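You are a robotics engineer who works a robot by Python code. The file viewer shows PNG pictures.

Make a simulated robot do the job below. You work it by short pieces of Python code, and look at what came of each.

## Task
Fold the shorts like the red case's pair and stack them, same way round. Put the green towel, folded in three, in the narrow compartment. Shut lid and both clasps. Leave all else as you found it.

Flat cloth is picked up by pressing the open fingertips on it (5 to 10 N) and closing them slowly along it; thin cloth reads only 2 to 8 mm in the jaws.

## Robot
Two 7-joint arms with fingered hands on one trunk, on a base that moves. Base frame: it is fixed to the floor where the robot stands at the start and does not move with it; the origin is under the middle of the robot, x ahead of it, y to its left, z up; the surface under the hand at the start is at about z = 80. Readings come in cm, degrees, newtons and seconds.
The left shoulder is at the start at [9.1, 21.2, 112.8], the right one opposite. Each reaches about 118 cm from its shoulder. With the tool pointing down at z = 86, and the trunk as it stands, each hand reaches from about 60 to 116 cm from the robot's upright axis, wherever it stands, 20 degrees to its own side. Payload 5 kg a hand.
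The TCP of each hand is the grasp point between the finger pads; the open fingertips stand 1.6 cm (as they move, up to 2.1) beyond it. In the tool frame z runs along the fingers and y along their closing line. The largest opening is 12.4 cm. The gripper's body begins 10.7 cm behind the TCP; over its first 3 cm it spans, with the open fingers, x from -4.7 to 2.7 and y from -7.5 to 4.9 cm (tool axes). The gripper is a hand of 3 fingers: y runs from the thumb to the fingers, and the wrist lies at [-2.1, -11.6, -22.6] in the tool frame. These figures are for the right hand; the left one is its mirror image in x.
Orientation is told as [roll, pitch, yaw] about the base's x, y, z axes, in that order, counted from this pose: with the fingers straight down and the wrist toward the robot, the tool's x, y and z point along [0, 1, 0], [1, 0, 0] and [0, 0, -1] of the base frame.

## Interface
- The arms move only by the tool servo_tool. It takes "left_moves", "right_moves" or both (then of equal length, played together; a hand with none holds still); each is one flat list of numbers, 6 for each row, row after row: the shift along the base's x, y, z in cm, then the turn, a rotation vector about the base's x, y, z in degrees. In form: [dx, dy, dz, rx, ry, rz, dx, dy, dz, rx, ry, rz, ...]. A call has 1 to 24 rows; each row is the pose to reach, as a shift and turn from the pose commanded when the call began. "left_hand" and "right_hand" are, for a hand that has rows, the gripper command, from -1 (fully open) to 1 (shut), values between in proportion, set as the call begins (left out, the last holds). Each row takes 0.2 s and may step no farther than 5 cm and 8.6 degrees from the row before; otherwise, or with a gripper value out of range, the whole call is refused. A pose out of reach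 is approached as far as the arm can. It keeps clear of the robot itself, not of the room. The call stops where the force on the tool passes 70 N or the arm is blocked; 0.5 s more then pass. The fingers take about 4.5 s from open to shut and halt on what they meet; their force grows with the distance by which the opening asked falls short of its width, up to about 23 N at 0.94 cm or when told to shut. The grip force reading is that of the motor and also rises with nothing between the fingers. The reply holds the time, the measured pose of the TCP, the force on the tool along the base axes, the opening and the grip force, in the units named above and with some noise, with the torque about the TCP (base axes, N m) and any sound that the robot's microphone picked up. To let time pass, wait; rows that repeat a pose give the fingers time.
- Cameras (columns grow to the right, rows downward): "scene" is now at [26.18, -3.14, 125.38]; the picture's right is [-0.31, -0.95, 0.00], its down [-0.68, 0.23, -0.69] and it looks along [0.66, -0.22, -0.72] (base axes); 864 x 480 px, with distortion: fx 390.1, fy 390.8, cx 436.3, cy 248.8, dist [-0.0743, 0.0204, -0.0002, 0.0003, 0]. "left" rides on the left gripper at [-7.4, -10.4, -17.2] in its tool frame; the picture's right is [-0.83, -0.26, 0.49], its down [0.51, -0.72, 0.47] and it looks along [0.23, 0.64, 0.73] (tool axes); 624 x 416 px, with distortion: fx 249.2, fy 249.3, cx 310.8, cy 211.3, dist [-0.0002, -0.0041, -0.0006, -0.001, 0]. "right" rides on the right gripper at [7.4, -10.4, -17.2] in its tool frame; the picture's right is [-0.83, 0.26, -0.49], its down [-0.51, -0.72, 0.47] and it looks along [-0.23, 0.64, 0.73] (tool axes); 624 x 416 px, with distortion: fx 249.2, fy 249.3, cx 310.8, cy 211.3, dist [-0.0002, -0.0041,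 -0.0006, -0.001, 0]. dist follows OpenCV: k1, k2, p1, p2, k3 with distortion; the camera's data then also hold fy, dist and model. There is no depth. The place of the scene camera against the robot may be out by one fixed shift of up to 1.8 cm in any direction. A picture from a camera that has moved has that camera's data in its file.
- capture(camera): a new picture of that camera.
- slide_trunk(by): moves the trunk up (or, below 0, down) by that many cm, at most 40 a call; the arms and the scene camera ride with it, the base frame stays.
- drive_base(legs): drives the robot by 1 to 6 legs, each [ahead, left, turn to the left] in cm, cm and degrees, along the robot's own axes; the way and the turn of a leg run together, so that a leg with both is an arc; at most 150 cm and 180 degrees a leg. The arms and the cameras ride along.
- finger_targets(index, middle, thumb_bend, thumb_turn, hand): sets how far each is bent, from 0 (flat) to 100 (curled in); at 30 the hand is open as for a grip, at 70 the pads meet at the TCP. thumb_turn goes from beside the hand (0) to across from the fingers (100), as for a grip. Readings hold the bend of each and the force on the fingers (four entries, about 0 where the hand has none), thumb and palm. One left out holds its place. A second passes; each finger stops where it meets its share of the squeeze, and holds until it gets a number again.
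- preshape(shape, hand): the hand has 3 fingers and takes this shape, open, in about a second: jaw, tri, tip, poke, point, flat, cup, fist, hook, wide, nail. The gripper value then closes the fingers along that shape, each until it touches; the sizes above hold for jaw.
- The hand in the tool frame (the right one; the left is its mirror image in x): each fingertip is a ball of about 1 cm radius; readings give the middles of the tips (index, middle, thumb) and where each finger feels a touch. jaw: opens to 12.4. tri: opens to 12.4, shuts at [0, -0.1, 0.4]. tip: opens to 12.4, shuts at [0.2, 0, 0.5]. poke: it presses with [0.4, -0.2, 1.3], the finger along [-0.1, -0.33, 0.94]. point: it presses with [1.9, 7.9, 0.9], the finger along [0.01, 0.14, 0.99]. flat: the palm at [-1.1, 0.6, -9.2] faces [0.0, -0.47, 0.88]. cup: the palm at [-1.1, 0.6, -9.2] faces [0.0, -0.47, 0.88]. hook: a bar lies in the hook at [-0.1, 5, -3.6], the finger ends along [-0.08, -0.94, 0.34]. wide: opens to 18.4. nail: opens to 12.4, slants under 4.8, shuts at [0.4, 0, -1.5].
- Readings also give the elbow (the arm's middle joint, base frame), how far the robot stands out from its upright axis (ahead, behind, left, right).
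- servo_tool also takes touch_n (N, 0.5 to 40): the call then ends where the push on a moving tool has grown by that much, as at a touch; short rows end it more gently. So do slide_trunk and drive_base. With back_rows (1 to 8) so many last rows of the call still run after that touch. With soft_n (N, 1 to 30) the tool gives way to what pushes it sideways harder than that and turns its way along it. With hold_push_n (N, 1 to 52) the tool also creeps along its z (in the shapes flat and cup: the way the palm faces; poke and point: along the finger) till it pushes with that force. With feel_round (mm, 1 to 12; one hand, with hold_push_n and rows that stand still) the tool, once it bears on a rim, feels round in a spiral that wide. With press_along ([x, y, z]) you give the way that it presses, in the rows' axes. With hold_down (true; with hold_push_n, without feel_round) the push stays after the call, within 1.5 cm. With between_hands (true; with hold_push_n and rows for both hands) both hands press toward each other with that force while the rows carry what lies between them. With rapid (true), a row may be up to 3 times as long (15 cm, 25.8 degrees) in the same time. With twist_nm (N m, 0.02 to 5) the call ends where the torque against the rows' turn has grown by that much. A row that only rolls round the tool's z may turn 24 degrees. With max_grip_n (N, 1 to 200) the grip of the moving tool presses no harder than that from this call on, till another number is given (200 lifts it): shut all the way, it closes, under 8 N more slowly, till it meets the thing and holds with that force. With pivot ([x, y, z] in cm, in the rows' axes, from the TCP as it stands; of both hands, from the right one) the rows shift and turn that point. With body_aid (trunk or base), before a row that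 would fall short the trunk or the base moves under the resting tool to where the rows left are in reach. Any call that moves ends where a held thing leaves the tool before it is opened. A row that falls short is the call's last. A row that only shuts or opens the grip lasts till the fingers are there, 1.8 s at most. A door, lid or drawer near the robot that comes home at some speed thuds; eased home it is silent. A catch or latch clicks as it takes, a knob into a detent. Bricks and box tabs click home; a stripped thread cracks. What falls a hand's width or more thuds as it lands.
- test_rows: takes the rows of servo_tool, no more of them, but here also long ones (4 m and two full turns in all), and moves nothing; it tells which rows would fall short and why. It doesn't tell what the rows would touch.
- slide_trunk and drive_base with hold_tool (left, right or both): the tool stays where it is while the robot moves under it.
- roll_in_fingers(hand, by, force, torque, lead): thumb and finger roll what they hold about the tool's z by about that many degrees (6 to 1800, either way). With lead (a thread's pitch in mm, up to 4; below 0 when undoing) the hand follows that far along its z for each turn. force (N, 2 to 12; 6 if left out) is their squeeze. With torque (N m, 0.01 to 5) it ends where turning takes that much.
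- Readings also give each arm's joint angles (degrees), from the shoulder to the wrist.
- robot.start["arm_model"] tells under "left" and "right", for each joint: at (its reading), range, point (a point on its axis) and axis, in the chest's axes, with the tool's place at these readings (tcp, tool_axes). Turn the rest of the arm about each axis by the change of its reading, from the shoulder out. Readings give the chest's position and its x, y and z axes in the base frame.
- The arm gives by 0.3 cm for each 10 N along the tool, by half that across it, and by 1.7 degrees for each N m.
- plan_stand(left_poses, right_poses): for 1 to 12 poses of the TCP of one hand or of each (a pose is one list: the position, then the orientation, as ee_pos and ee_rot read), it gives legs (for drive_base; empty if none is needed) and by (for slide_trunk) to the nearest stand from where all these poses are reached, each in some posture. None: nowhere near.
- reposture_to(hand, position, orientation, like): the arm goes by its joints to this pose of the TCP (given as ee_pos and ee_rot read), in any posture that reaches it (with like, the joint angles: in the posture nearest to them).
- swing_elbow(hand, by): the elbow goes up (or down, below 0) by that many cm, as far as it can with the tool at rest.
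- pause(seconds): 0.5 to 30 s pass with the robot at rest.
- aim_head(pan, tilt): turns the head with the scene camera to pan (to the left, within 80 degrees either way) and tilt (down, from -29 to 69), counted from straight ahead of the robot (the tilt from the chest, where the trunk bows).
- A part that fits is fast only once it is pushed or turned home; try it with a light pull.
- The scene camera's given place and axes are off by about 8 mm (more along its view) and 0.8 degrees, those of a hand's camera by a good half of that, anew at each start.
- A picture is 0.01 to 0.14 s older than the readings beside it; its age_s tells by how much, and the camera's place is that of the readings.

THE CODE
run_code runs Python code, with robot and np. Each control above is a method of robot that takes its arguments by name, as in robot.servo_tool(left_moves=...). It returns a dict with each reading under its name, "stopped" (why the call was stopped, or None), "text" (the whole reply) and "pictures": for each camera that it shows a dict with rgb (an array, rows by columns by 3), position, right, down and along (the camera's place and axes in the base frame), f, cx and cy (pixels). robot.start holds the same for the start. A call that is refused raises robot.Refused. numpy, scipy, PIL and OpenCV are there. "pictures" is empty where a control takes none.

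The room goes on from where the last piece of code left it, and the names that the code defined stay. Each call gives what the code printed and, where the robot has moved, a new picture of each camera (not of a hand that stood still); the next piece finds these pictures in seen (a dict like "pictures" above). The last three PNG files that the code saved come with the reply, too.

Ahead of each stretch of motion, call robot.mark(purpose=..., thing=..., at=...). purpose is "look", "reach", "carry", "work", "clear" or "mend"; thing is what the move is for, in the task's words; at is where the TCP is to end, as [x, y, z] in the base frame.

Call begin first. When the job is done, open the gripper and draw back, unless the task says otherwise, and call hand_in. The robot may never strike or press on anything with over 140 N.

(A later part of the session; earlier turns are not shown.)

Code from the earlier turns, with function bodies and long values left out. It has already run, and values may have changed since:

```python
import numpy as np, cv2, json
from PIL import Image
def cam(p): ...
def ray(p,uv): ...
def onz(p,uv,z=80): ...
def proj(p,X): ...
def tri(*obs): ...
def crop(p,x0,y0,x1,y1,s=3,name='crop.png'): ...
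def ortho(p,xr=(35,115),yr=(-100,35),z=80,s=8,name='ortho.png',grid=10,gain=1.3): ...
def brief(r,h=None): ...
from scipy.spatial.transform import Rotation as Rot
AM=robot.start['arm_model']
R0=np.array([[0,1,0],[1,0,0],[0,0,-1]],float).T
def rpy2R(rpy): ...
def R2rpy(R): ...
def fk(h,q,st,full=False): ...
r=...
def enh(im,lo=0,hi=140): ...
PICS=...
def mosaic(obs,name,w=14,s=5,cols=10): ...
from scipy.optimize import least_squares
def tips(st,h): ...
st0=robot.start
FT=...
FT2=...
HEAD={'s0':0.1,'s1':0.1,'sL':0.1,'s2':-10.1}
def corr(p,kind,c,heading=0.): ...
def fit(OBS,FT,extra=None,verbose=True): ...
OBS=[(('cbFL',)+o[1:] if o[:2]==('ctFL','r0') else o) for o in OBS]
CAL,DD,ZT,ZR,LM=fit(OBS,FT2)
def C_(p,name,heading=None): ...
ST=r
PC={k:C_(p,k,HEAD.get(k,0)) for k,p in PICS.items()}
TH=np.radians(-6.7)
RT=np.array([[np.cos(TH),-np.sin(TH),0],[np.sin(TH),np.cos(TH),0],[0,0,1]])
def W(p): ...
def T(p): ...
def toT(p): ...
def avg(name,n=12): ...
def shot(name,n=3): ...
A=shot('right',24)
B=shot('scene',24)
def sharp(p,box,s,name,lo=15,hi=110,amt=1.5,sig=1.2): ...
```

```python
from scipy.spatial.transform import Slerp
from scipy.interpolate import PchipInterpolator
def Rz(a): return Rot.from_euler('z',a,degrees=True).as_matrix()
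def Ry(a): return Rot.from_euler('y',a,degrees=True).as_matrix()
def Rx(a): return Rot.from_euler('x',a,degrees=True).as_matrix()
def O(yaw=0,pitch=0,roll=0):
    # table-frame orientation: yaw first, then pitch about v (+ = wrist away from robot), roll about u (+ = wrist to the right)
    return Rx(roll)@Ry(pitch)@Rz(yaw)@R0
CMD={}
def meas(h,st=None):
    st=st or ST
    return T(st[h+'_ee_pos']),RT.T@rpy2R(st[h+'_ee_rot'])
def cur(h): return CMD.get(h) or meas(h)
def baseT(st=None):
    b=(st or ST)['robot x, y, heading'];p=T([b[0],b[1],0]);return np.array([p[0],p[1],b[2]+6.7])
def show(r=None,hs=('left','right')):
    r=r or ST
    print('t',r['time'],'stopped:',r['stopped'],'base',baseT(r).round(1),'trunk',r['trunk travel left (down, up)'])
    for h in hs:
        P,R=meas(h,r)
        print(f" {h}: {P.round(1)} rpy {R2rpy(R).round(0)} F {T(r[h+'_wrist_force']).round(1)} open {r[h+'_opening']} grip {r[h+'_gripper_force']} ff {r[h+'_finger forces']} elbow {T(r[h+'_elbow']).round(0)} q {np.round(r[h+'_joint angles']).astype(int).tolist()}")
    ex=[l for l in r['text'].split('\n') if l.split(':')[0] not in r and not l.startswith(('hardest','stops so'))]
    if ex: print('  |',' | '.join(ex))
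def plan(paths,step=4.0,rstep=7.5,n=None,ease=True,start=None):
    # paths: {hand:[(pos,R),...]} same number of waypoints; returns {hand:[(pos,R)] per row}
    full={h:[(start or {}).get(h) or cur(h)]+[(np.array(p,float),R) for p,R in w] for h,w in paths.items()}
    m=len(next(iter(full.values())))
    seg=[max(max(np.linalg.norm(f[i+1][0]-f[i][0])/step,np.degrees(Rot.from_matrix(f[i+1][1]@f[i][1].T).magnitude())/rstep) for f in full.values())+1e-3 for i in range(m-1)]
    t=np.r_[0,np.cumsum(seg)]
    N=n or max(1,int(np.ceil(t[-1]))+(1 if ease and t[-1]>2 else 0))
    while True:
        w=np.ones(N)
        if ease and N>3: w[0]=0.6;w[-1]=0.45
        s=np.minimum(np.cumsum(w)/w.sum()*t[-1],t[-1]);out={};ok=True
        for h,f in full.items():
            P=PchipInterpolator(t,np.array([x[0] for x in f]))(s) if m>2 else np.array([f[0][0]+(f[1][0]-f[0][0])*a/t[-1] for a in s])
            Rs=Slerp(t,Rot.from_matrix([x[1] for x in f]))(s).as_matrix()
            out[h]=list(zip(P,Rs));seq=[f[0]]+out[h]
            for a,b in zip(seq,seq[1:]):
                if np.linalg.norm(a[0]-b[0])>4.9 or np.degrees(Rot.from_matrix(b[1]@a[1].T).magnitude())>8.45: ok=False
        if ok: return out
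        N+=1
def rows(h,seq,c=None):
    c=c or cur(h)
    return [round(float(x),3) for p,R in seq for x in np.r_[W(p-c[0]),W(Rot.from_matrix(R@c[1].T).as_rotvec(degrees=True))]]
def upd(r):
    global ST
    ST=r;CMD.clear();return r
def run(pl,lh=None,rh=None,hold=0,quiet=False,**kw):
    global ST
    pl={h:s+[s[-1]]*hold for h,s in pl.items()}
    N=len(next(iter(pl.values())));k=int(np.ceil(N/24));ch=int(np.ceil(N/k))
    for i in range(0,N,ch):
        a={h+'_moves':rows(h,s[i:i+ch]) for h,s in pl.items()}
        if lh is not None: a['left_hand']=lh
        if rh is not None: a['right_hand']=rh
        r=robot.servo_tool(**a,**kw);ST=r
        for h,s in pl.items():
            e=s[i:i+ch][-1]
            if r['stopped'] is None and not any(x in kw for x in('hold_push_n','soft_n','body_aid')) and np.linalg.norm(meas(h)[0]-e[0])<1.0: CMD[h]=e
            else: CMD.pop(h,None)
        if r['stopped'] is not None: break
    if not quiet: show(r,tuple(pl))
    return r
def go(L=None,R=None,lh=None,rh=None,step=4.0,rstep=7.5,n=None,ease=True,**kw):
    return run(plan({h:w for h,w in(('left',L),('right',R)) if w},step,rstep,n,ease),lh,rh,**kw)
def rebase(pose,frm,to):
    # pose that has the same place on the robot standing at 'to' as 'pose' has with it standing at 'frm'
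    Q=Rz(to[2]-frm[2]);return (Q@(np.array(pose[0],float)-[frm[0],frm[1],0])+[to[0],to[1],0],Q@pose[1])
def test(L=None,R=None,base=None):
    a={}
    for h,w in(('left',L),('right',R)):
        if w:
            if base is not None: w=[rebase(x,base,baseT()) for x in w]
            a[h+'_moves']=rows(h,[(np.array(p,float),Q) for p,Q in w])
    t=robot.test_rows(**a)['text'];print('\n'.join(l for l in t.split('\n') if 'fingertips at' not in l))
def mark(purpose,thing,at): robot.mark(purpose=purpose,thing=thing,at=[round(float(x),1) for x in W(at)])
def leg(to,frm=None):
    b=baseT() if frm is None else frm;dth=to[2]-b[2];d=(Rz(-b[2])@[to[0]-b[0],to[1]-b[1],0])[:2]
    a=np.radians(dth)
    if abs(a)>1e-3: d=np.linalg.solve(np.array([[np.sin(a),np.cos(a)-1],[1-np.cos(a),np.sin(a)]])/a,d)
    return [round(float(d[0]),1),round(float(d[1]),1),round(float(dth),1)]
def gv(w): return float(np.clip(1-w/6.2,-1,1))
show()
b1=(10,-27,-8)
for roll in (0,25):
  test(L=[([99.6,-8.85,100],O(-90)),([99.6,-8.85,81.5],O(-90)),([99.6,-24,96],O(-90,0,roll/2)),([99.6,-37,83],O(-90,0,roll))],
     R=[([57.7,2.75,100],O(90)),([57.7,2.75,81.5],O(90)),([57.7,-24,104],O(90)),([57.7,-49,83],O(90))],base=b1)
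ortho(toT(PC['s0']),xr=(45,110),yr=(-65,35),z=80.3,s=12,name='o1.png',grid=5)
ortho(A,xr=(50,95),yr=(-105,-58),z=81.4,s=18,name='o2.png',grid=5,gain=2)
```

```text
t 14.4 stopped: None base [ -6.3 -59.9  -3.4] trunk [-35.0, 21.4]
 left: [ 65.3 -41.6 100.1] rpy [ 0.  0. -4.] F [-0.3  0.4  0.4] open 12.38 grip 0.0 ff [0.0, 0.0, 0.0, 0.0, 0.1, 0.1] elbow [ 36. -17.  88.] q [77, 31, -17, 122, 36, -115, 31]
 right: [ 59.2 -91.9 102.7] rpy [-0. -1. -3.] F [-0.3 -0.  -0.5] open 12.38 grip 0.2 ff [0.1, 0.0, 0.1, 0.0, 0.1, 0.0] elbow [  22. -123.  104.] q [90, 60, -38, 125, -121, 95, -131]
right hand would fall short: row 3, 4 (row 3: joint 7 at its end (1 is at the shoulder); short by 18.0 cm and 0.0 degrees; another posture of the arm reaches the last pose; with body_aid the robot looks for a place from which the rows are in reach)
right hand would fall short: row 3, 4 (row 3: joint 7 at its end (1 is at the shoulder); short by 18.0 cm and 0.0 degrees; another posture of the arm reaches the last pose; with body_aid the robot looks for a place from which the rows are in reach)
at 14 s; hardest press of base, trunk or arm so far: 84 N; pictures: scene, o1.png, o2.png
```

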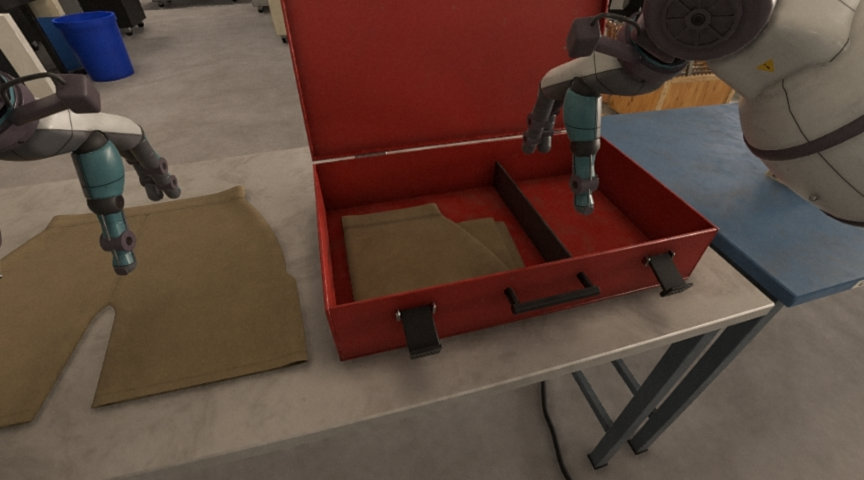

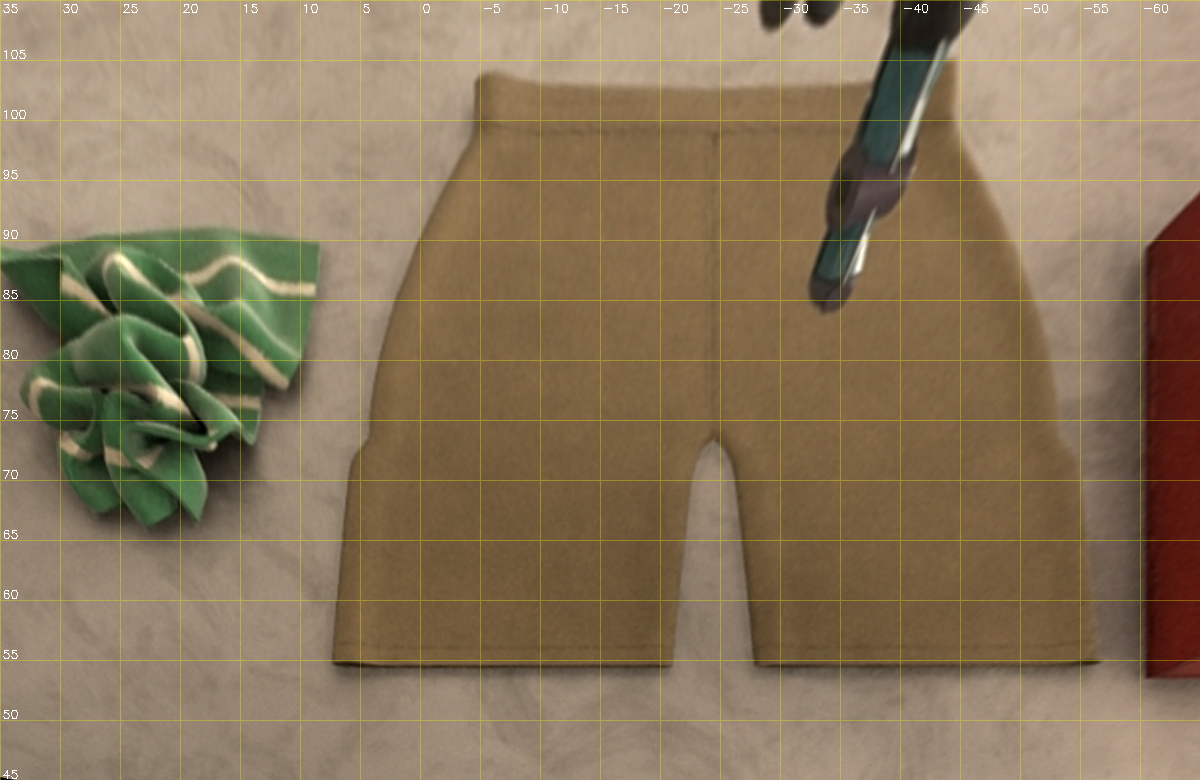

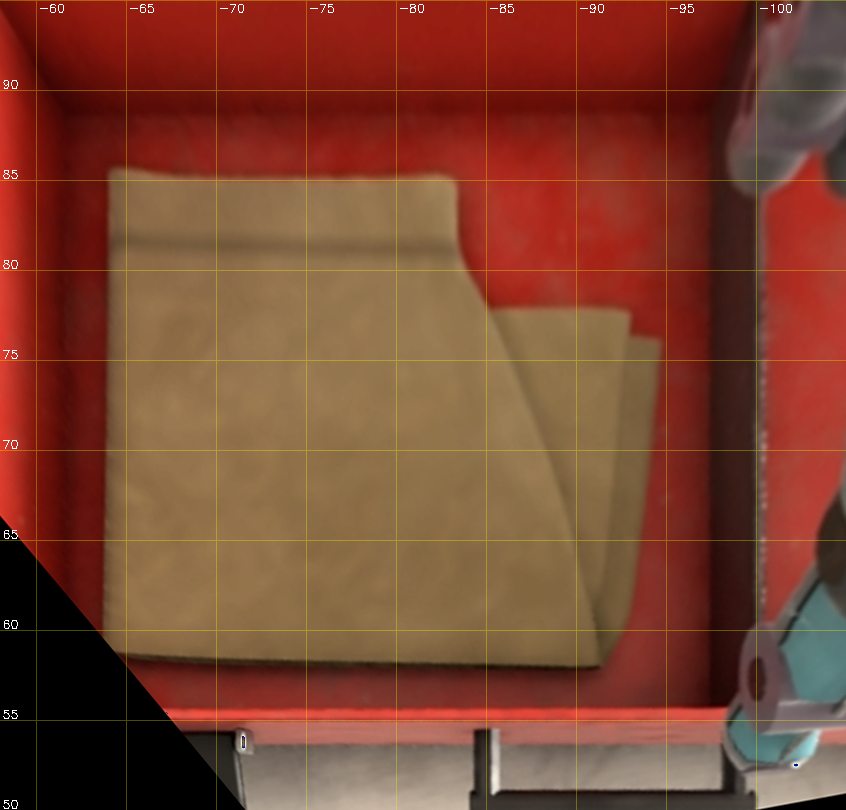

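```python
def chestT(base,st=None):
    st=st or ST;b=baseT(st);c,Cx=rebase((T(st['chest position']),RT.T@np.array(st['chest axes']).T),b,base)
    return {'chest position':c,'chest axes':Cx.T}
def ik(h,pose,q0,ch,ez=None,wq=0.003):
    lo,hi=np.array(AM[h]['range']).T
    def f(q):
        P,R,pts=fk(h,q,ch,True)
        e=list(P-pose[0])+list(Rot.from_matrix(R@pose[1].T).as_rotvec(degrees=True)*0.5)+list((q-q0)*wq)
        if ez is not None: e.append((pts[3][2]-ez)*0.05)
        return e
    s=least_squares(f,np.clip(q0,lo+1.1,hi-1.1),bounds=(lo+1,hi-1));q=s.x
    return q,np.linalg.norm(f(q)[:6]),fk(h,q,ch,True)[2]
def chain(h,poses,base,ez=None,q0=None):
    q=np.array(q0 if q0 is not None else ST[h+'_joint angles']);ch=chestT(base)
    for p in poses:
        p=(np.array(p[0],float),p[1]);q,e,pts=ik(h,p,q,ch,ez);print('  ',h[0],p[0],R2rpy(p[1]).round(0),'err',round(e,1),q.round().astype(int),'elb',pts[3].round(),'wr',pts[5].round())
    return q
for yaw in (90,60,45):
    print(yaw)
    chain('right',[([57.7,2.75,81.5],O(yaw)),([57.7,-10,98],O(yaw)),([57.7,-24,102],O(yaw)),([57.7,-40,94],O(yaw)),([57.7,-49,83],O(yaw))],b1)
print('other branch')
chain('right',[([57.7,2.75,81.5],O(90)),([57.7,-24,102],O(90)),([57.7,-49,83],O(90))],b1,q0=[90,60,-38,125,59,-95,49])
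chain('left',[([99.6,-8.85,100],O(-90)),([99.6,-8.85,81.5],O(-90)),([99.6,-24,94],O(-90,0,12)),([99.6,-37,83],O(-90,0,25))],b1)
for b in [(10,-27,-8),(8,-35,-8),(5,-30,-15),(0,-30,-5)]:
  for yaw in (90,75,60):
    print(b,yaw,end=' ')
    test(R=[([57.7,2.75,100],O(yaw)),([57.7,2.75,81.5],O(yaw)),([57.7,-24,102],O(yaw)),([57.7,-49,83],O(yaw))],base=b)
```

```text
90
   r [57.7   2.75 81.5 ] [ 0.  0. 90.] err 0.0 [ 109    1  -93  106 -109   54 -171] elb [ 62. -53. 104.] wr [ 60.  -9. 104.]
   r [ 57.7 -10.   98. ] [ 0.  0. 90.] err 0.7 [ 128   17  -88  121  -90   54 -171] elb [ 60. -66. 120.] wr [ 59. -21. 121.]
   r [ 57.7 -24.  102. ] [ 0.  0. 90.] err 4.0 [ 114   30  -68  131  -90   73 -171] elb [ 55. -76. 111.] wr [ 56. -34. 125.]
   r [ 57.7 -40.   94. ] [ 0.  0. 90.] err 7.9 [ 169   37 -146  142 -102   12 -171] elb [ 41. -80. 142.] wr [ 53. -48. 114.]
   r [ 57.7 -49.   83. ] [ 0.  0. 90.] err 9.5 [ 154   48 -146  139 -118   22 -171] elb [ 41. -87. 131.] wr [ 52. -53. 104.]
60
   r [57.7   2.75 81.5 ] [ 0.  0. 60.] err 0.0 [  87   -1  -79  113 -141   82 -147] elb [ 55. -50.  89.] wr [ 54.  -8. 104.]
   r [ 57.7 -10.   98. ] [ 0.  0. 60.] err 0.0 [  97    7  -62  127 -122   94 -145] elb [ 59. -58.  97.] wr [ 54. -21. 121.]
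   r [ 57.7 -24.  102. ] [ 0.  0. 60.] err 0.0 [  96   22  -50  135 -109   96 -151] elb [ 54. -70.  98.] wr [ 54. -35. 125.]
   r [ 57.7 -40.   94. ] [ 0.  0. 60.] err 0.0 [  80   47  -40  140 -104   84 -171] elb [ 38. -86.  95.] wr [ 54. -51. 117.]
   r [ 57.7 -49.   83. ] [ 0.  0. 60.] err 0.6 [ 156   59 -146  137 -104   24 -171] elb [ 33. -92. 128.] wr [ 53. -60. 106.]
45
   r [57.7   2.75 81.5 ] [ 0.  0. 45.] err 0.0 [  87   -3  -80  114 -150   90 -131] elb [ 55. -48.  88.] wr [ 51.  -7. 104.]
   r [ 57.7 -10.   98. ] [ 0.  0. 45.] err 0.0 [  96    4  -63  129 -131  103 -132] elb [ 59. -56.  96.] wr [ 51. -20. 121.]
   r [ 57.7 -24.  102. ] [ 0.  0. 45.] err 0.0 [  95   19  -50  138 -118  105 -137] elb [ 55. -68.  96.] wr [ 51. -34. 125.]
   r [ 57.7 -40.   94. ] [ 0.  0. 45.] err 0.5 [  77   44  -38  143 -114   91 -156] elb [ 38. -84.  92.] wr [ 52. -50. 117.]
   r [ 57.7 -49.   83. ] [ 0.  0. 45.] err 0.0 [  59   61  -35  140 -117   69 -171] elb [ 23. -91.  95.] wr [ 51. -59. 106.]
other branch
   r [57.7   2.75 81.5 ] [ 0.  0. 90.] err 0.0 [ 87  -1 -74 106  59 -76  -2] elb [ 55. -50.  89.] wr [ 60.  -9. 104.]
   r [ 57.7 -24.  102. ] [ 0.  0. 90.] err 0.0 [ 97  23 -50 128  89 -89  -2] elb [ 54. -71.  99.] wr [ 60. -36. 125.]
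   r [ 57.7 -49.   83. ] [ 0.  0. 90.] err 0.0 [ 71  59 -44 128  94 -76 -41] elb [ 29. -91.  96.] wr [ 60. -61. 106.]
   l [ 99.6   -8.85 100.  ] [  0.   0. -90.] err 0.0 [  96   24  -12   66   67 -114  -61] elb [64.  6. 99.] wr [102.   3. 123.]
   l [99.6  -8.85 81.5 ] [  0.   0. -90.] err 0.0 [  83   24  -12   64   65 -103  -70] elb [60.  7. 90.] wr [102.   3. 104.]
   l [ 99.6 -24.   94. ] [  0.  12. -90.] err 0.0 [  96   14  -22   66   56 -110  -55] elb [66. -3. 97.] wr [102. -17. 118.]
   l [ 99.6 -37.   83. ] [  0.  25. -90.] err 0.0 [  97    2  -35   52   44 -101  -53] elb [ 65. -13.  97.] wr [102. -36. 108.]
(10, -27, -8) 90 right hand would fall short: row 1, 2, 3, 4 (row 1: the arm would meet the other arm; short by 19.3 cm and 28.0 degrees; another posture of the arm reaches the last pose; with body_aid the robot looks for a place from which the rows are in reach)
(10, -27, -8) 75 right hand would fall short: row 1, 2, 3, 4 (row 1: the arm would meet the other arm; short by 18.4 cm and 22.0 degrees; another posture of the arm reaches the last pose; with body_aid the robot looks for a place from which the rows are in reach)
(10, -27, -8) 60 right hand would fall short: row 1, 2, 3 (row 1: the arm would meet the other arm; short by 17.5 cm and 18.0 degrees; another posture of the arm reaches the last pose; with body_aid the robot looks for a place from which the rows are in reach)
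(8, -35, -8) 90 right hand would fall short: row 1, 2, 3, 4 (row 1: the arm would meet the other arm; short by 26.6 cm and 35.0 degrees; another posture of the arm reaches the last pose; with body_aid the robot looks for a place from which the rows are in reach)
(8, -35, -8) 75 right hand would fall short: row 1, 2, 3, 4 (row 1: the arm would meet the other arm; short by 26.4 cm and 29.0 degrees; another posture of the arm reaches the last pose; with body_aid the robot looks for a place from which the rows are in reach)
(8, -35, -8) 60 right hand would fall short: row 1, 2, 3 (row 1: the arm would meet the other arm; short by 26.3 cm and 23.0 degrees; another posture of the arm reaches the last pose; with body_aid the robot looks for a place from which the rows are in reach)
(5, -30, -15) 90 right hand would fall short: row 1, 2, 3, 4 (row 1: the arm would meet the other arm; short by 28.3 cm and 39.0 degrees; another posture of the arm reaches the last pose; with body_aid the robot looks for a place from which the rows are in reach)
(5, -30, -15) 75 right hand would fall short: row 1, 2, 3, 4 (row 1: the arm would meet the other arm; short by 27.5 cm and 32.0 degrees; another posture of the arm reaches the last pose; with body_aid the robot looks for a place from which the rows are in reach)
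(5, -30, -15) 60 right hand would fall short: row 1, 2, 3 (row 1: the arm would meet the other arm; short by 27.5 cm and 26.0 degrees; another posture of the arm reaches the last pose; with body_aid the robot looks for a place from which the rows are in reach)
(0, -30, -5) 90 right hand would fall short: row 1, 2, 3, 4 (row 1: the arm would meet the other arm; short by 18.1 cm and 25.0 degrees; another posture of the arm reaches the last pose; with body_aid the robot looks for a place from which the rows are in reach)
(0, -30, -5) 75 right hand would fall short: row 1, 2, 3, 4 (row 1: the arm would meet the other arm; short by 17.6 cm and 21.0 degrees; another posture of the arm reaches the last pose; with body_aid the robot looks for a place from which the rows are in reach)
(0, -30, -5) 60 right hand would fall short: row 1, 2, 3, 4 (row 1: the arm would meet the other arm; short by 17.0 cm and 17.0 degrees; another posture of the arm reaches the last pose; with body_aid the robot looks for a place from which the rows are in reach)
at 14 s; hardest press of base, trunk or arm so far: 84 N; pictures: scene
```

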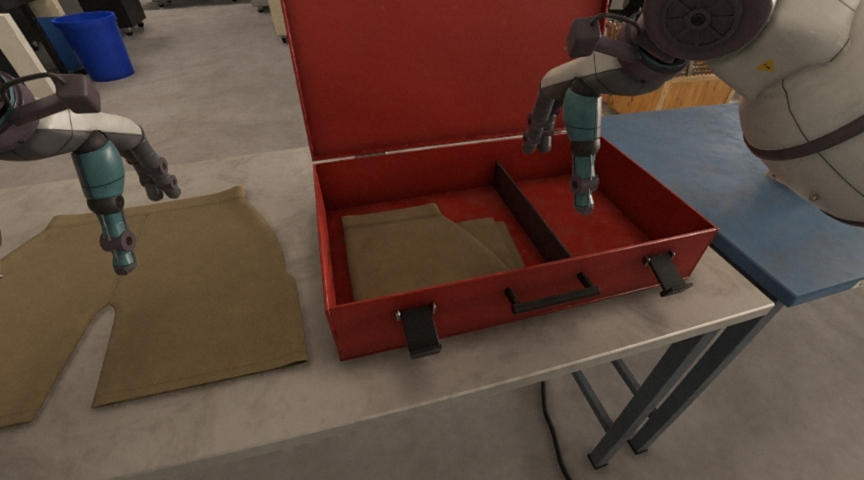

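```python
def armpts(h,q,ch):
    P,R,pts=fk(h,q,ch,True)
    sh,el,wr=pts[1],pts[3],pts[5];sx=-1 if h=='left' else 1
    L=[(sh+(el-sh)*a,7) for a in(.3,.5,.7,.85,1)]+[(el+(wr-el)*a,r_) for a,r_ in((.2,6),(.45,8),(.65,8),(.85,6),(1,7))]
    L+=[(P+R@np.array(x),r_) for x,r_ in(([-sx,-7,-16],6),([-sx*.5,-2,-11],5.5),([0,0,-5],5),([0,0,0],2.5),([7.4*sx,-10.4,-17.2],3))]
    return L
BOX={'table':([44.5,-131.6,74],[120,38.3,80]),'case':([53.6,-120.6,80],[89.8,-60.9,91.4]),'lid':([88,-120.6,91],[100,-60.9,128]),'slab':([13,47.5,99],[100,120,109])}
def clear(L,skip=0):
    o={}
    for n,(a,b) in BOX.items():
        LL=L[:10] if n=='table' else (L[:len(L)-skip] if skip else L)
        o[n]=round(min(np.linalg.norm(p-np.clip(p,a,b))-r_ for p,r_ in LL),1)
    return o
def both(pl,pr,base,ezl=None,ezr=None,ql=None,qr=None):
    ch=chestT(base);ql=np.array(ql if ql is not None else ST['left_joint angles']);qr=np.array(qr if qr is not None else ST['right_joint angles'])
    for a,b in zip(pl,pr):
        ql,el,p1=ik('left',(np.array(a[0],float),a[1]),ql,ch,ezl);qr,er,p2=ik('right',(np.array(b[0],float),b[1]),qr,ch,ezr)
        A_,B_=armpts('left',ql,ch),armpts('right',qr,ch)
        d=min(np.linalg.norm(x-y)-r1-r2 for x,r1 in A_ for y,r2 in B_)
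        print(f' err {el:.1f} {er:.1f} gap {d:.1f} L',ql.round().astype(int),p1[3].round(),'R',qr.round().astype(int),p2[3].round(),{k:float(min(clear(A_)[k],clear(B_)[k])) for k in BOX})
    return ql,qr
PL=[([99.6,-8.85,96],O(-90)),([99.6,-8.85,81.5],O(-90)),([99.6,-24,93],O(-90,0,8)),([99.6,-37,83],O(-90,0,20))]
PR=[([57.7,2.75,96],O(90)),([57.7,2.75,81.5],O(90)),([57.7,-24,103],O(90)),([57.7,-49,83],O(90))]
qB=[90,30,-60,115,80,-80,0]
for b in [(10,-27,-8),(10,-17,-10),(11,-15,-15)]:
    print(b);both(PL,PR,b,110,105,qr=qB)
b1=(10,-17,-10)
ql,qr=both(PL[:1],PR[:1],b1,110,108,qr=qB)
q0=np.array(ST['right_joint angles']);ch=chestT(baseT())
for a in np.linspace(0,1,9):
    q=q0+(qr-q0)*a;P,R,pts=fk('right',q,ch,True)
    print(P.round(),pts[3].round(),clear(armpts('right',q,ch)),round(min(np.linalg.norm(x-y)-r1-r2 for x,r1 in armpts('right',q,ch) for y,r2 in armpts('left',ql,ch)),1))
```

```text
(10, -27, -8)
 err 0.0 0.0 gap 1.2 L [108  43 -59  66 104 -87 -61] [ 61.  18. 108.] R [108  -1 -75 108  76 -72   8] [ 62. -51. 105.] {'table': 17.9, 'case': 9.8, 'lid': 20.7, 'slab': 22.3}
 err 0.0 0.0 gap 9.9 L [112  45 -86  64 120 -69 -72] [ 61.  19. 109.] R [110   1 -93 106  71 -53   9] [ 62. -53. 105.] {'table': 16.3, 'case': 8.6, 'lid': 20.1, 'slab': 21.2}
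 err 0.0 0.0 gap 17.4 L [114  32 -72  67 100 -81 -50] [ 66.  10. 110.] R [106  28 -59 127  94 -80  -2] [ 55. -75. 105.] {'table': 18.2, 'case': 6.8, 'lid': 23.3, 'slab': 30.8}
 err 0.0 0.0 gap 30.9 L [115  16 -85  55  94 -76 -45] [ 69.  -4. 110.] R [ 92  65 -69 128 100 -64 -43] [ 30. -93. 105.] {'table': 17.2, 'case': 3.0, 'lid': 16.5, 'slab': 44.6}
(10, -17, -10)
 err 0.0 0.0 gap 6.0 L [109  40 -61  69 103 -83 -54] [ 64.  24. 108.] R [108   9 -74 117  80 -72   5] [ 60. -51. 105.] {'table': 17.8, 'case': 9.7, 'lid': 22.8, 'slab': 16.4}
 err 0.0 0.0 gap 14.2 L [113  42 -87  67 118 -64 -64] [ 64.  25. 109.] R [110  12 -93 115  73 -53   5] [ 59. -53. 105.] {'table': 16.3, 'case': 8.5, 'lid': 22.7, 'slab': 15.3}
 err 0.0 0.0 gap 22.3 L [114  27 -72  64  97 -79 -45] [ 69.  13. 110.] R [104  39 -55 129 101 -81 -12] [ 47. -73. 105.] {'table': 18.3, 'case': 8.3, 'lid': 26.8, 'slab': 27.5}
 err 0.0 0.0 gap 30.9 L [115   7 -84  44  93 -76 -44] [ 69.  -4. 110.] R [ 83  70 -58 122 107 -70 -57] [ 23. -85. 105.] {'table': 17.4, 'case': 3.0, 'lid': 16.5, 'slab': 40.1}
(11, -15, -15)
 err 0.0 0.0 gap 7.5 L [108  48 -61  76 104 -80 -50] [ 66.  27. 108.] R [108   6 -75 117  81 -72   3] [ 59. -51. 105.] {'table': 17.8, 'case': 9.7, 'lid': 24.1, 'slab': 13.6}
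 err 0.0 0.0 gap 15.2 L [112  50 -86  74 116 -62 -60] [ 66.  28. 109.] R [110   9 -94 115  75 -53   2] [ 58. -53. 105.] {'table': 16.3, 'case': 8.6, 'lid': 24.2, 'slab': 12.7}
 err 0.0 0.0 gap 23.2 L [114  33 -72  70  97 -77 -41] [ 71.  15. 110.] R [105  35 -56 128 103 -81 -15] [ 45. -72. 105.] {'table': 18.2, 'case': 9.2, 'lid': 27.6, 'slab': 25.1}
 err 0.0 0.0 gap 30.9 L [115  14 -85  52  93 -75 -39] [ 72.  -1. 110.] R [ 90  66 -65 120 108 -71 -59] [ 22. -83. 105.] {'table': 17.3, 'case': 3.0, 'lid': 16.5, 'slab': 38.6}
 err 0.0 0.0 gap 6.0 L [109  40 -61  69 103 -83 -54] [ 64.  24. 108.] R [112  10 -77 117  82 -68   6] [ 60. -52. 108.] {'table': 20.8, 'case': 11.7, 'lid': 22.2, 'slab': 16.4}
[ 59. -92. 103.] [  22. -123.  104.] {'table': np.float64(26.3), 'case': np.float64(8.9), 'lid': np.float64(23.9), 'slab': np.float64(128.8)} 45.6
[ 55. -72. 106.] [  26. -120.  103.] {'table': np.float64(22.4), 'case': np.float64(11.7), 'lid': np.float64(26.6), 'slab': np.float64(116.6)} 32.5
[ 49. -58. 116.] [  31. -117.  102.] {'table': np.float64(19.4), 'case': np.float64(16.6), 'lid': np.float64(29.7), 'slab': np.float64(103.5)} 29.0
[ 48. -52. 128.] [  35. -113.  102.] {'table': np.float64(17.3), 'case': np.float64(14.9), 'lid': np.float64(28.1), 'slab': np.float64(99.2)} 25.6
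[ 53. -49. 134.] [  38. -108.  103.] {'table': np.float64(16.4), 'case': np.float64(12.0), 'lid': np.float64(24.3), 'slab': np.float64(96.1)} 22.1
[ 60. -43. 131.] [  41. -104.  103.] {'table': np.float64(16.6), 'case': np.float64(10.0), 'lid': np.float64(26.5), 'slab': np.float64(89.8)} 14.7
[ 61. -36. 119.] [ 44. -99. 105.] {'table': np.float64(17.5), 'case': np.float64(9.2), 'lid': np.float64(32.2), 'slab': np.float64(81.5)} 4.3
[ 53. -32. 105.] [ 46. -94. 106.] {'table': np.float64(19.0), 'case': np.float64(9.4), 'lid': np.float64(34.1), 'slab': np.float64(76.6)} 4.7
[ 39. -35.  96.] [ 48. -89. 108.] {'table': np.float64(20.8), 'case': np.float64(10.4), 'lid': np.float64(33.3), 'slab': np.float64(77.3)} 6.0
at 14 s; hardest press of base, trunk or arm so far: 84 N; pictures: none, as the robot has not moved
```

```python
b1=(11,-16,-14)
pl0=([99.6,-8.85,94],O(-90));pr0=([57.7,2.75,95],O(90))
ql,qr=both([pl0],[pr0],b1,110,108,qr=qB)
def repost(h,pose,like=None):
    a=dict(hand=h,position=[float(x) for x in W(pose[0])],orientation=[float(x) for x in R2rpy(RT@pose[1])])
    if like is not None: a['like']=[float(x) for x in like]
    r=upd(robot.reposture_to(**a));show(r,(h,));return r
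q0=np.array(ST['left_joint angles']);ch=chestT(baseT())
for a in np.linspace(0,1,5):
    q=q0+(ql-q0)*a;P,R,pts=fk('left',q,ch,True);print(P.round(),pts[3].round(),clear(armpts('left',q,ch)))
mark('reach','shorts, left waist corner',[99.6,-8.85,81.5])
r=repost('left',rebase(pl0,b1,baseT()),ql)
if r['stopped'] is None:
    mark('reach','shorts, left hem corner',[57.7,2.75,81.5])
    try: r=repost('right',rebase(pr0,b1,baseT()),qr)
    except robot.Refused as e: print('refused',e)
```

```text
err 0.0 0.0 gap 7.4 L [108  48 -64  75 105 -79 -52] [ 65.  27. 108.] R [112   7 -79 117  82 -66   5] [ 59. -52. 108.] {'table': 20.8, 'case': 11.6, 'lid': 22.9, 'slab': 13.9}
[ 65. -42. 100.] [ 36. -18.  88.] {'table': np.float64(4.5), 'case': np.float64(18.6), 'lid': np.float64(24.7), 'slab': np.float64(59.0)}
[ 68. -44.  97.] [ 39. -15.  93.] {'table': np.float64(7.6), 'case': np.float64(14.1), 'lid': np.float64(19.9), 'slab': np.float64(56.0)}
[ 71. -44.  95.] [ 40. -13.  99.] {'table': np.float64(12.1), 'case': np.float64(12.6), 'lid': np.float64(17.5), 'slab': np.float64(53.3)}
[ 75. -42.  94.] [ 40. -10. 104.] {'table': np.float64(17.1), 'case': np.float64(14.7), 'lid': np.float64(17.5), 'slab': np.float64(50.9)}
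[ 79. -37.  94.] [ 39.  -8. 108.] {'table': np.float64(21.9), 'case': np.float64(20.5), 'lid': np.float64(20.7), 'slab': np.float64(48.5)}
t 17.1 stopped: None base [ -6.3 -59.9  -3.4] trunk [-35.0, 21.4]
 left: [ 79.6 -36.6  94. ] rpy [  0.   0. -80.] F [-0.3  0.2  0.5] open 12.38 grip 0.1 ff [0.0, 0.0, 0.0, 0.0, 0.0, 0.1] elbow [ 39.  -8. 108.] q [107, 47, -63, 75, 105, -79, -52]
t 23.8 stopped: None base [ -6.3 -59.9  -3.4] trunk [-35.0, 21.4]
 right: [ 36.2 -32.9  95. ] rpy [ -0.  -0. 101.] F [ 0.2 -0.1 -0.1] open 12.38 grip 0.0 ff [0.1, 0.0, 0.0, 0.0, 0.0, 0.0] elbow [ 48. -86. 107.] q [111, 7, -78, 117, 81, -68, 4]
at 24 s; hardest press of base, trunk or arm so far: 84 N; pictures: scene, right, left
```

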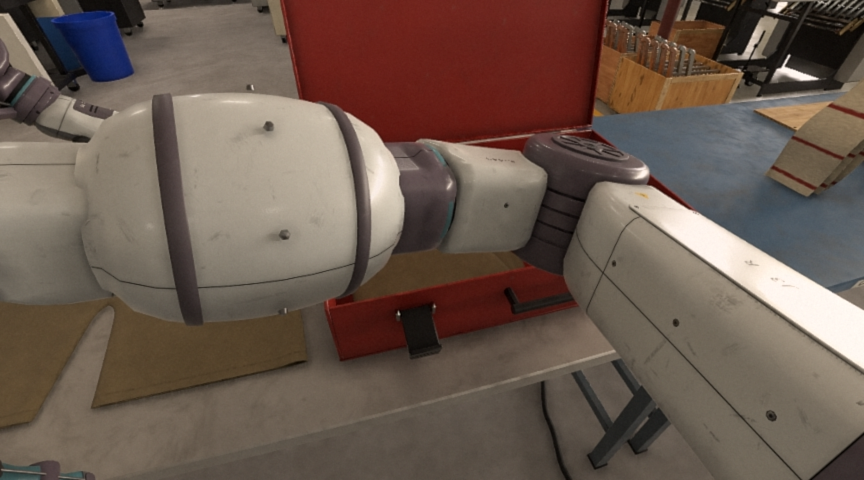

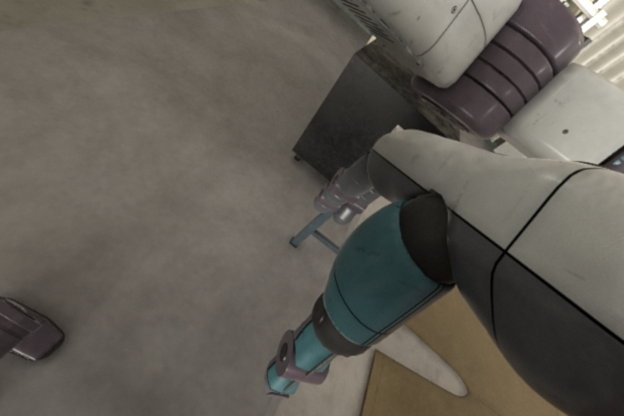

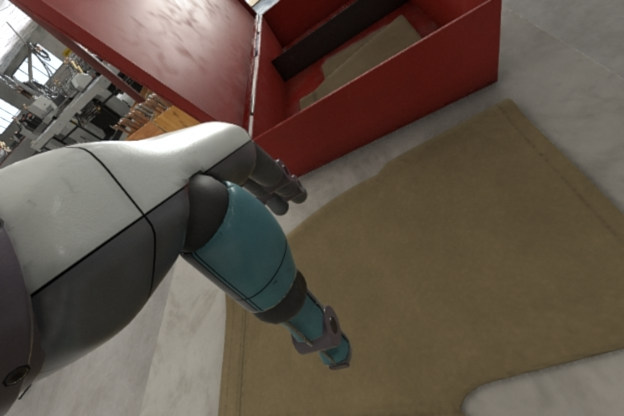

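```python
print(leg(b1))
mark('reach','shorts, left corners',[57.7,2.75,95])
r=upd(robot.drive_base(legs=[leg(b1)]));show(r)
if r['stopped'] is None:
    r=upd(robot.aim_head(pan=8,tilt=55))
    Lp=shot('left');Rp=shot('right');Sp=shot('scene')
    ortho(Lp,xr=(85,110),yr=(-25,10),z=80.6,s=20,name='o1.png',grid=5)
    ortho(Rp,xr=(45,75),yr=(-15,20),z=80.3,s=20,name='o2.png',grid=5)
```

```text
[10.4, 46.1, -10.6]
t 28.6 stopped: None base [ 10.6 -15.5 -13.7] trunk [-35.0, 21.4]
 left: [99.4 -8.6 94. ] rpy [  0.   0. -90.] F [-0.   0.4  0.3] open 12.38 grip 0.1 ff [0.0, 0.2, 0.0, 0.1, 0.1, 0.0] elbow [ 65.  27. 108.] q [107, 47, -63, 75, 105, -79, -52]
 right: [57.5  2.9 95. ] rpy [-0. -0. 90.] F [ 0.  -0.4 -0.2] open 12.38 grip 0.0 ff [0.0, 0.1, 0.0, 0.0, 0.0, 0.0] elbow [ 59. -52. 107.] q [111, 7, -78, 117, 81, -68, 4]
at 30 s; hardest press of base, trunk or arm so far: 84 N; pictures: scene, right, left, o1.png, o2.png
```

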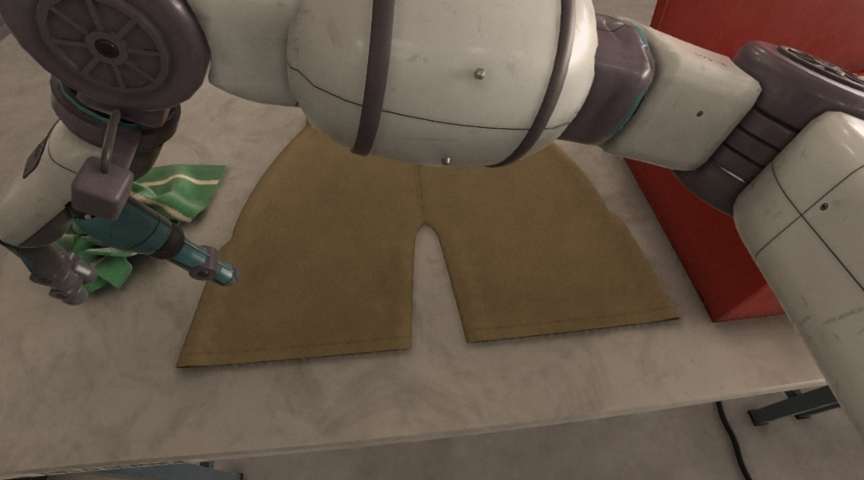

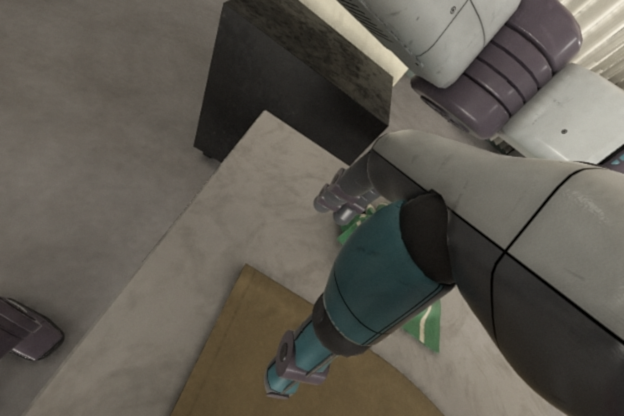

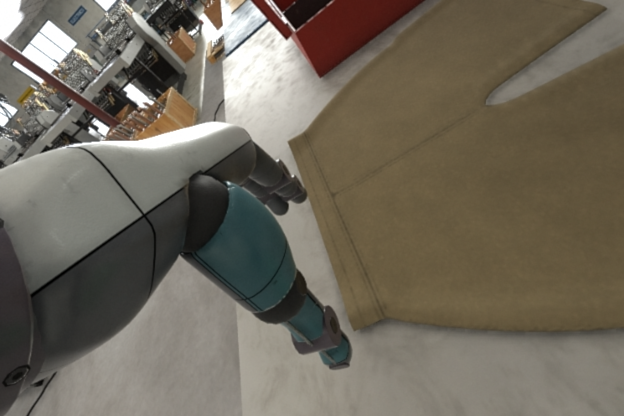

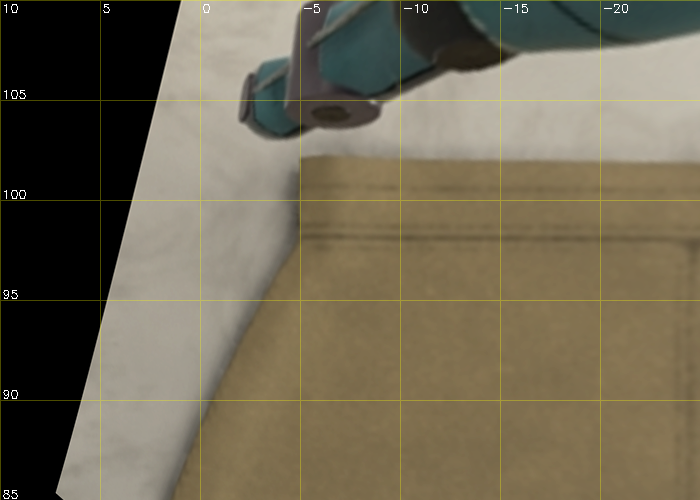

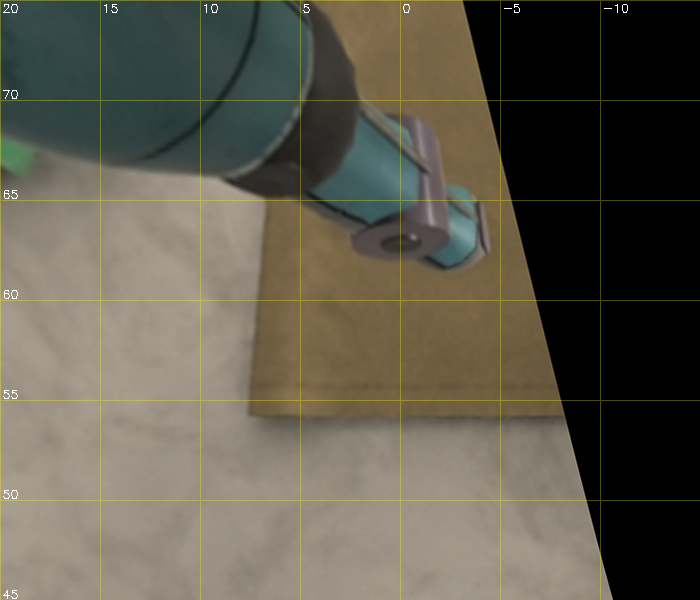

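```python
mark('reach','shorts, left corners',[57.1,3.2,81.8])
r=go(L=[([99.4,-8.85,83.6],O(-90))],R=[([57.1,3.2,83.2],O(90))],lh=gv(4.6),rh=gv(4.6),n=13)
for h in('left','right'): print(h,T(tips(ST,h)).round(1).tolist(),ST[h+'_fingertips'])
```

```text
t 32.8 stopped: None base [ 10.6 -15.5 -13.7] trunk [-35.0, 21.4]
 left: [99.4 -8.9 83.6] rpy [  0.   0. -90.] F [-0.1  0.3  0.5] open 4.49 grip 0.1 ff [0.0, 0.0, 0.0, 0.0, 0.1, 0.0] elbow [ 64.  27. 104.] q [100, 47, -64, 74, 103, -72, -56]
 right: [57.1  3.2 83.2] rpy [-0. -0. 90.] F [-0.3  0.1 -0.4] open 4.49 grip 0.0 ff [0.0, 0.0, 0.0, 0.0, 0.1, 0.0] elbow [ 57. -52. 100.] q [103, 8, -86, 116, 71, -62, 2]
left [[98.7, -12.1, 83.1], [101.0, -12.1, 83.1], [99.4, -5.5, 83.2]] [[-0.73, 3.24, 0.5], [1.52, 3.22, 0.5], [-0.05, -3.36, 0.41]]
right [[56.3, 6.4, 82.7], [58.6, 6.4, 82.7], [57.2, -0.2, 82.8]] [[0.73, 3.25, 0.52], [-1.52, 3.21, 0.55], [-0.05, -3.39, 0.39]]
at 33 s; hardest press of base, trunk or arm so far: 84 N; pictures: scene, right, left
```

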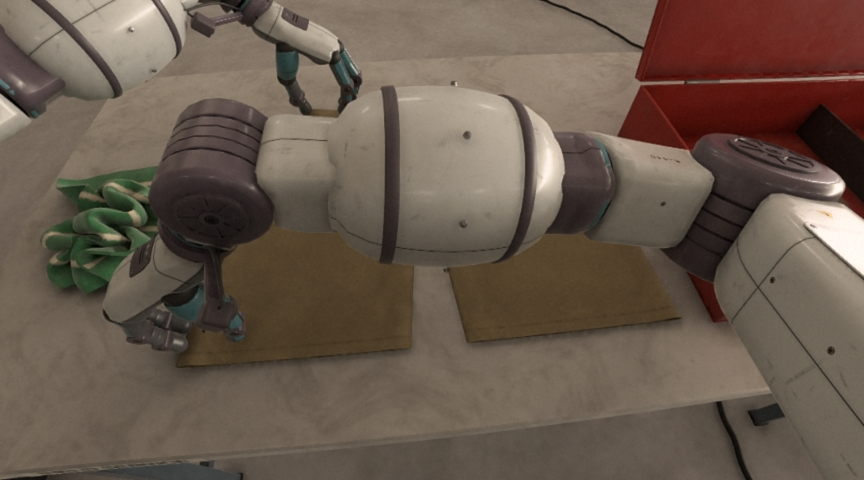

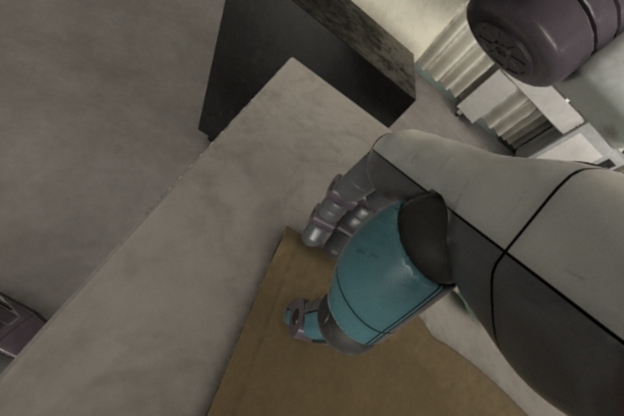

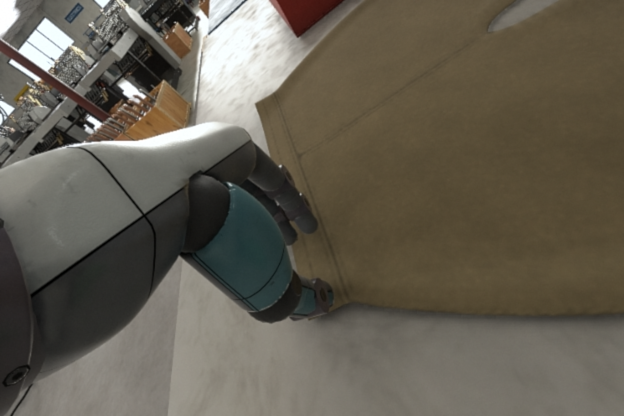

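```python
def still(hs,n): return {h:[cur(h)]*n for h in hs}
mark('reach','shorts, left corners',[57.1,1.3,81.8])
r=run(still(['left','right'],6),hold_push_n=7)
print(r['text'].split('head pan')[1])
```

```text
t 34.3 stopped: None base [ 10.6 -15.5 -13.7] trunk [-35.0, 21.4]
 left: [99.4 -8.9 82. ] rpy [  0.  -0. -90.] F [1.  0.8 1. ] open 4.49 grip 0.2 ff [0.1, 0.0, 0.1, 0.1, 0.0, 0.0] elbow [ 64.  26. 103.] q [99, 46, -64, 74, 103, -72, -57]
 right: [57.1  3.2 82. ] rpy [-0. -0. 90.] F [ 0.3 -0.6  7.3] open 4.51 grip 0.1 ff [0.0, 0.1, 0.0, 0.0, 0.1, 0.0] elbow [ 57. -52.  99.] q [102, 8, -87, 116, 70, -62, 1]
, tilt: [8.0, 55.1]
hardest press of base, trunk or arm so far: 84 N
stops so far: 3
at 34 s; hardest press of base, trunk or arm so far: 84 N; pictures: scene, right, left
```

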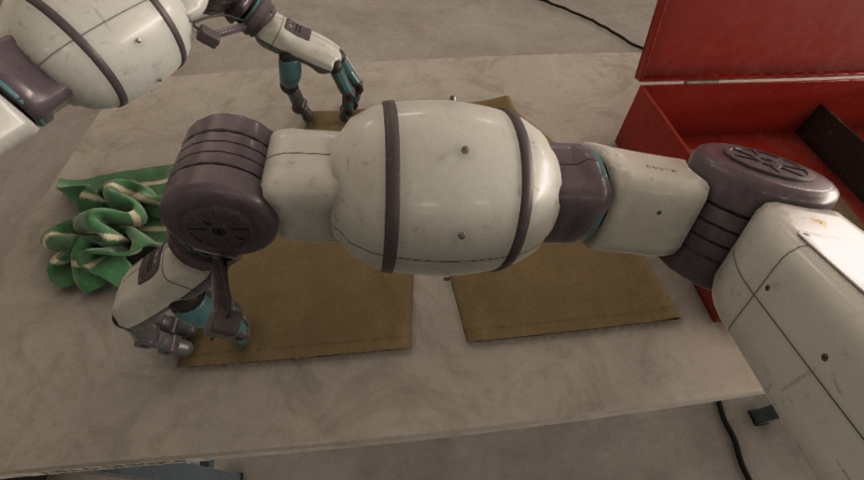

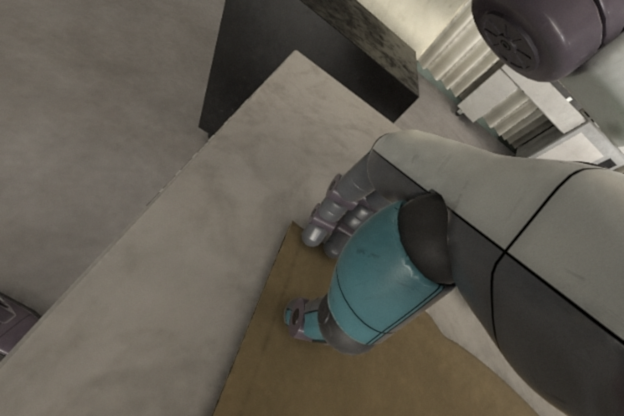

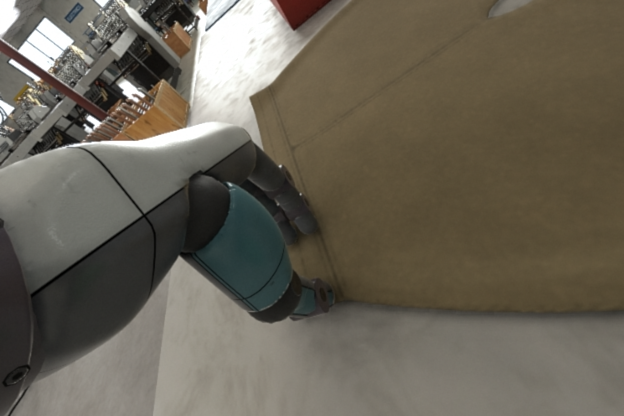

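```python
r=run(still(['left','right'],4),hold_push_n=7)
def shiftrows(d,n,hold=0):
    return {h:[(cur(h)[0]+np.array(v,float)*min(1,(i+1)/n),cur(h)[1]) for i in range(n+hold)] for h,v in d.items()}
r=run(shiftrows({'left':(0,-1.8,0),'right':(0,-1.8,0)},8,4),lh=1,rh=1,hold_push_n=7)
Lp=shot('left');Rp=shot('right')
crop(Lp,230,170,410,350,4,'c1.png');crop(Rp,220,170,400,350,4,'c2.png')
```

```text
t 35.7 stopped: None base [ 10.6 -15.5 -13.7] trunk [-35.0, 21.4]
 left: [99.4 -8.9 81.9] rpy [  0.  -0. -90.] F [0.9 0.3 6.6] open 4.75 grip 0.1 ff [0.0, 0.0, 0.0, 0.0, 0.0, 0.0] elbow [ 64.  26. 103.] q [99, 46, -64, 74, 103, -72, -57]
 right: [57.1  3.2 81.9] rpy [-0. -0. 90.] F [ 0.3 -0.6  7.1] open 4.62 grip 0.0 ff [0.0, 0.1, 0.0, 0.1, 0.0, 0.0] elbow [ 57. -52.  99.] q [102, 8, -87, 116, 70, -62, 1]
t 38.4 stopped: None base [ 10.6 -15.5 -13.7] trunk [-35.0, 21.4]
 left: [ 99.3 -10.7  81.9] rpy [  0.  -0. -90.] F [-1.2  0.3  5.8] open 0.0 grip 23.2 ff [0.0, 0.1, 0.0, 0.0, 0.1, 0.0] elbow [ 65.  25. 103.] q [99, 45, -64, 74, 102, -71, -56]
 right: [57.1  1.4 82. ] rpy [-0. -0. 90.] F [ 0.8 -0.1  7.1] open 0.0 grip 22.7 ff [0.0, 0.0, 0.0, 0.0, 0.0, 0.0] elbow [ 56. -54.  99.] q [102, 11, -86, 117, 71, -62, 0]
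at 38 s; hardest press of base, trunk or arm so far: 84 N; pictures: scene, right, left, c1.png, c2.png
```

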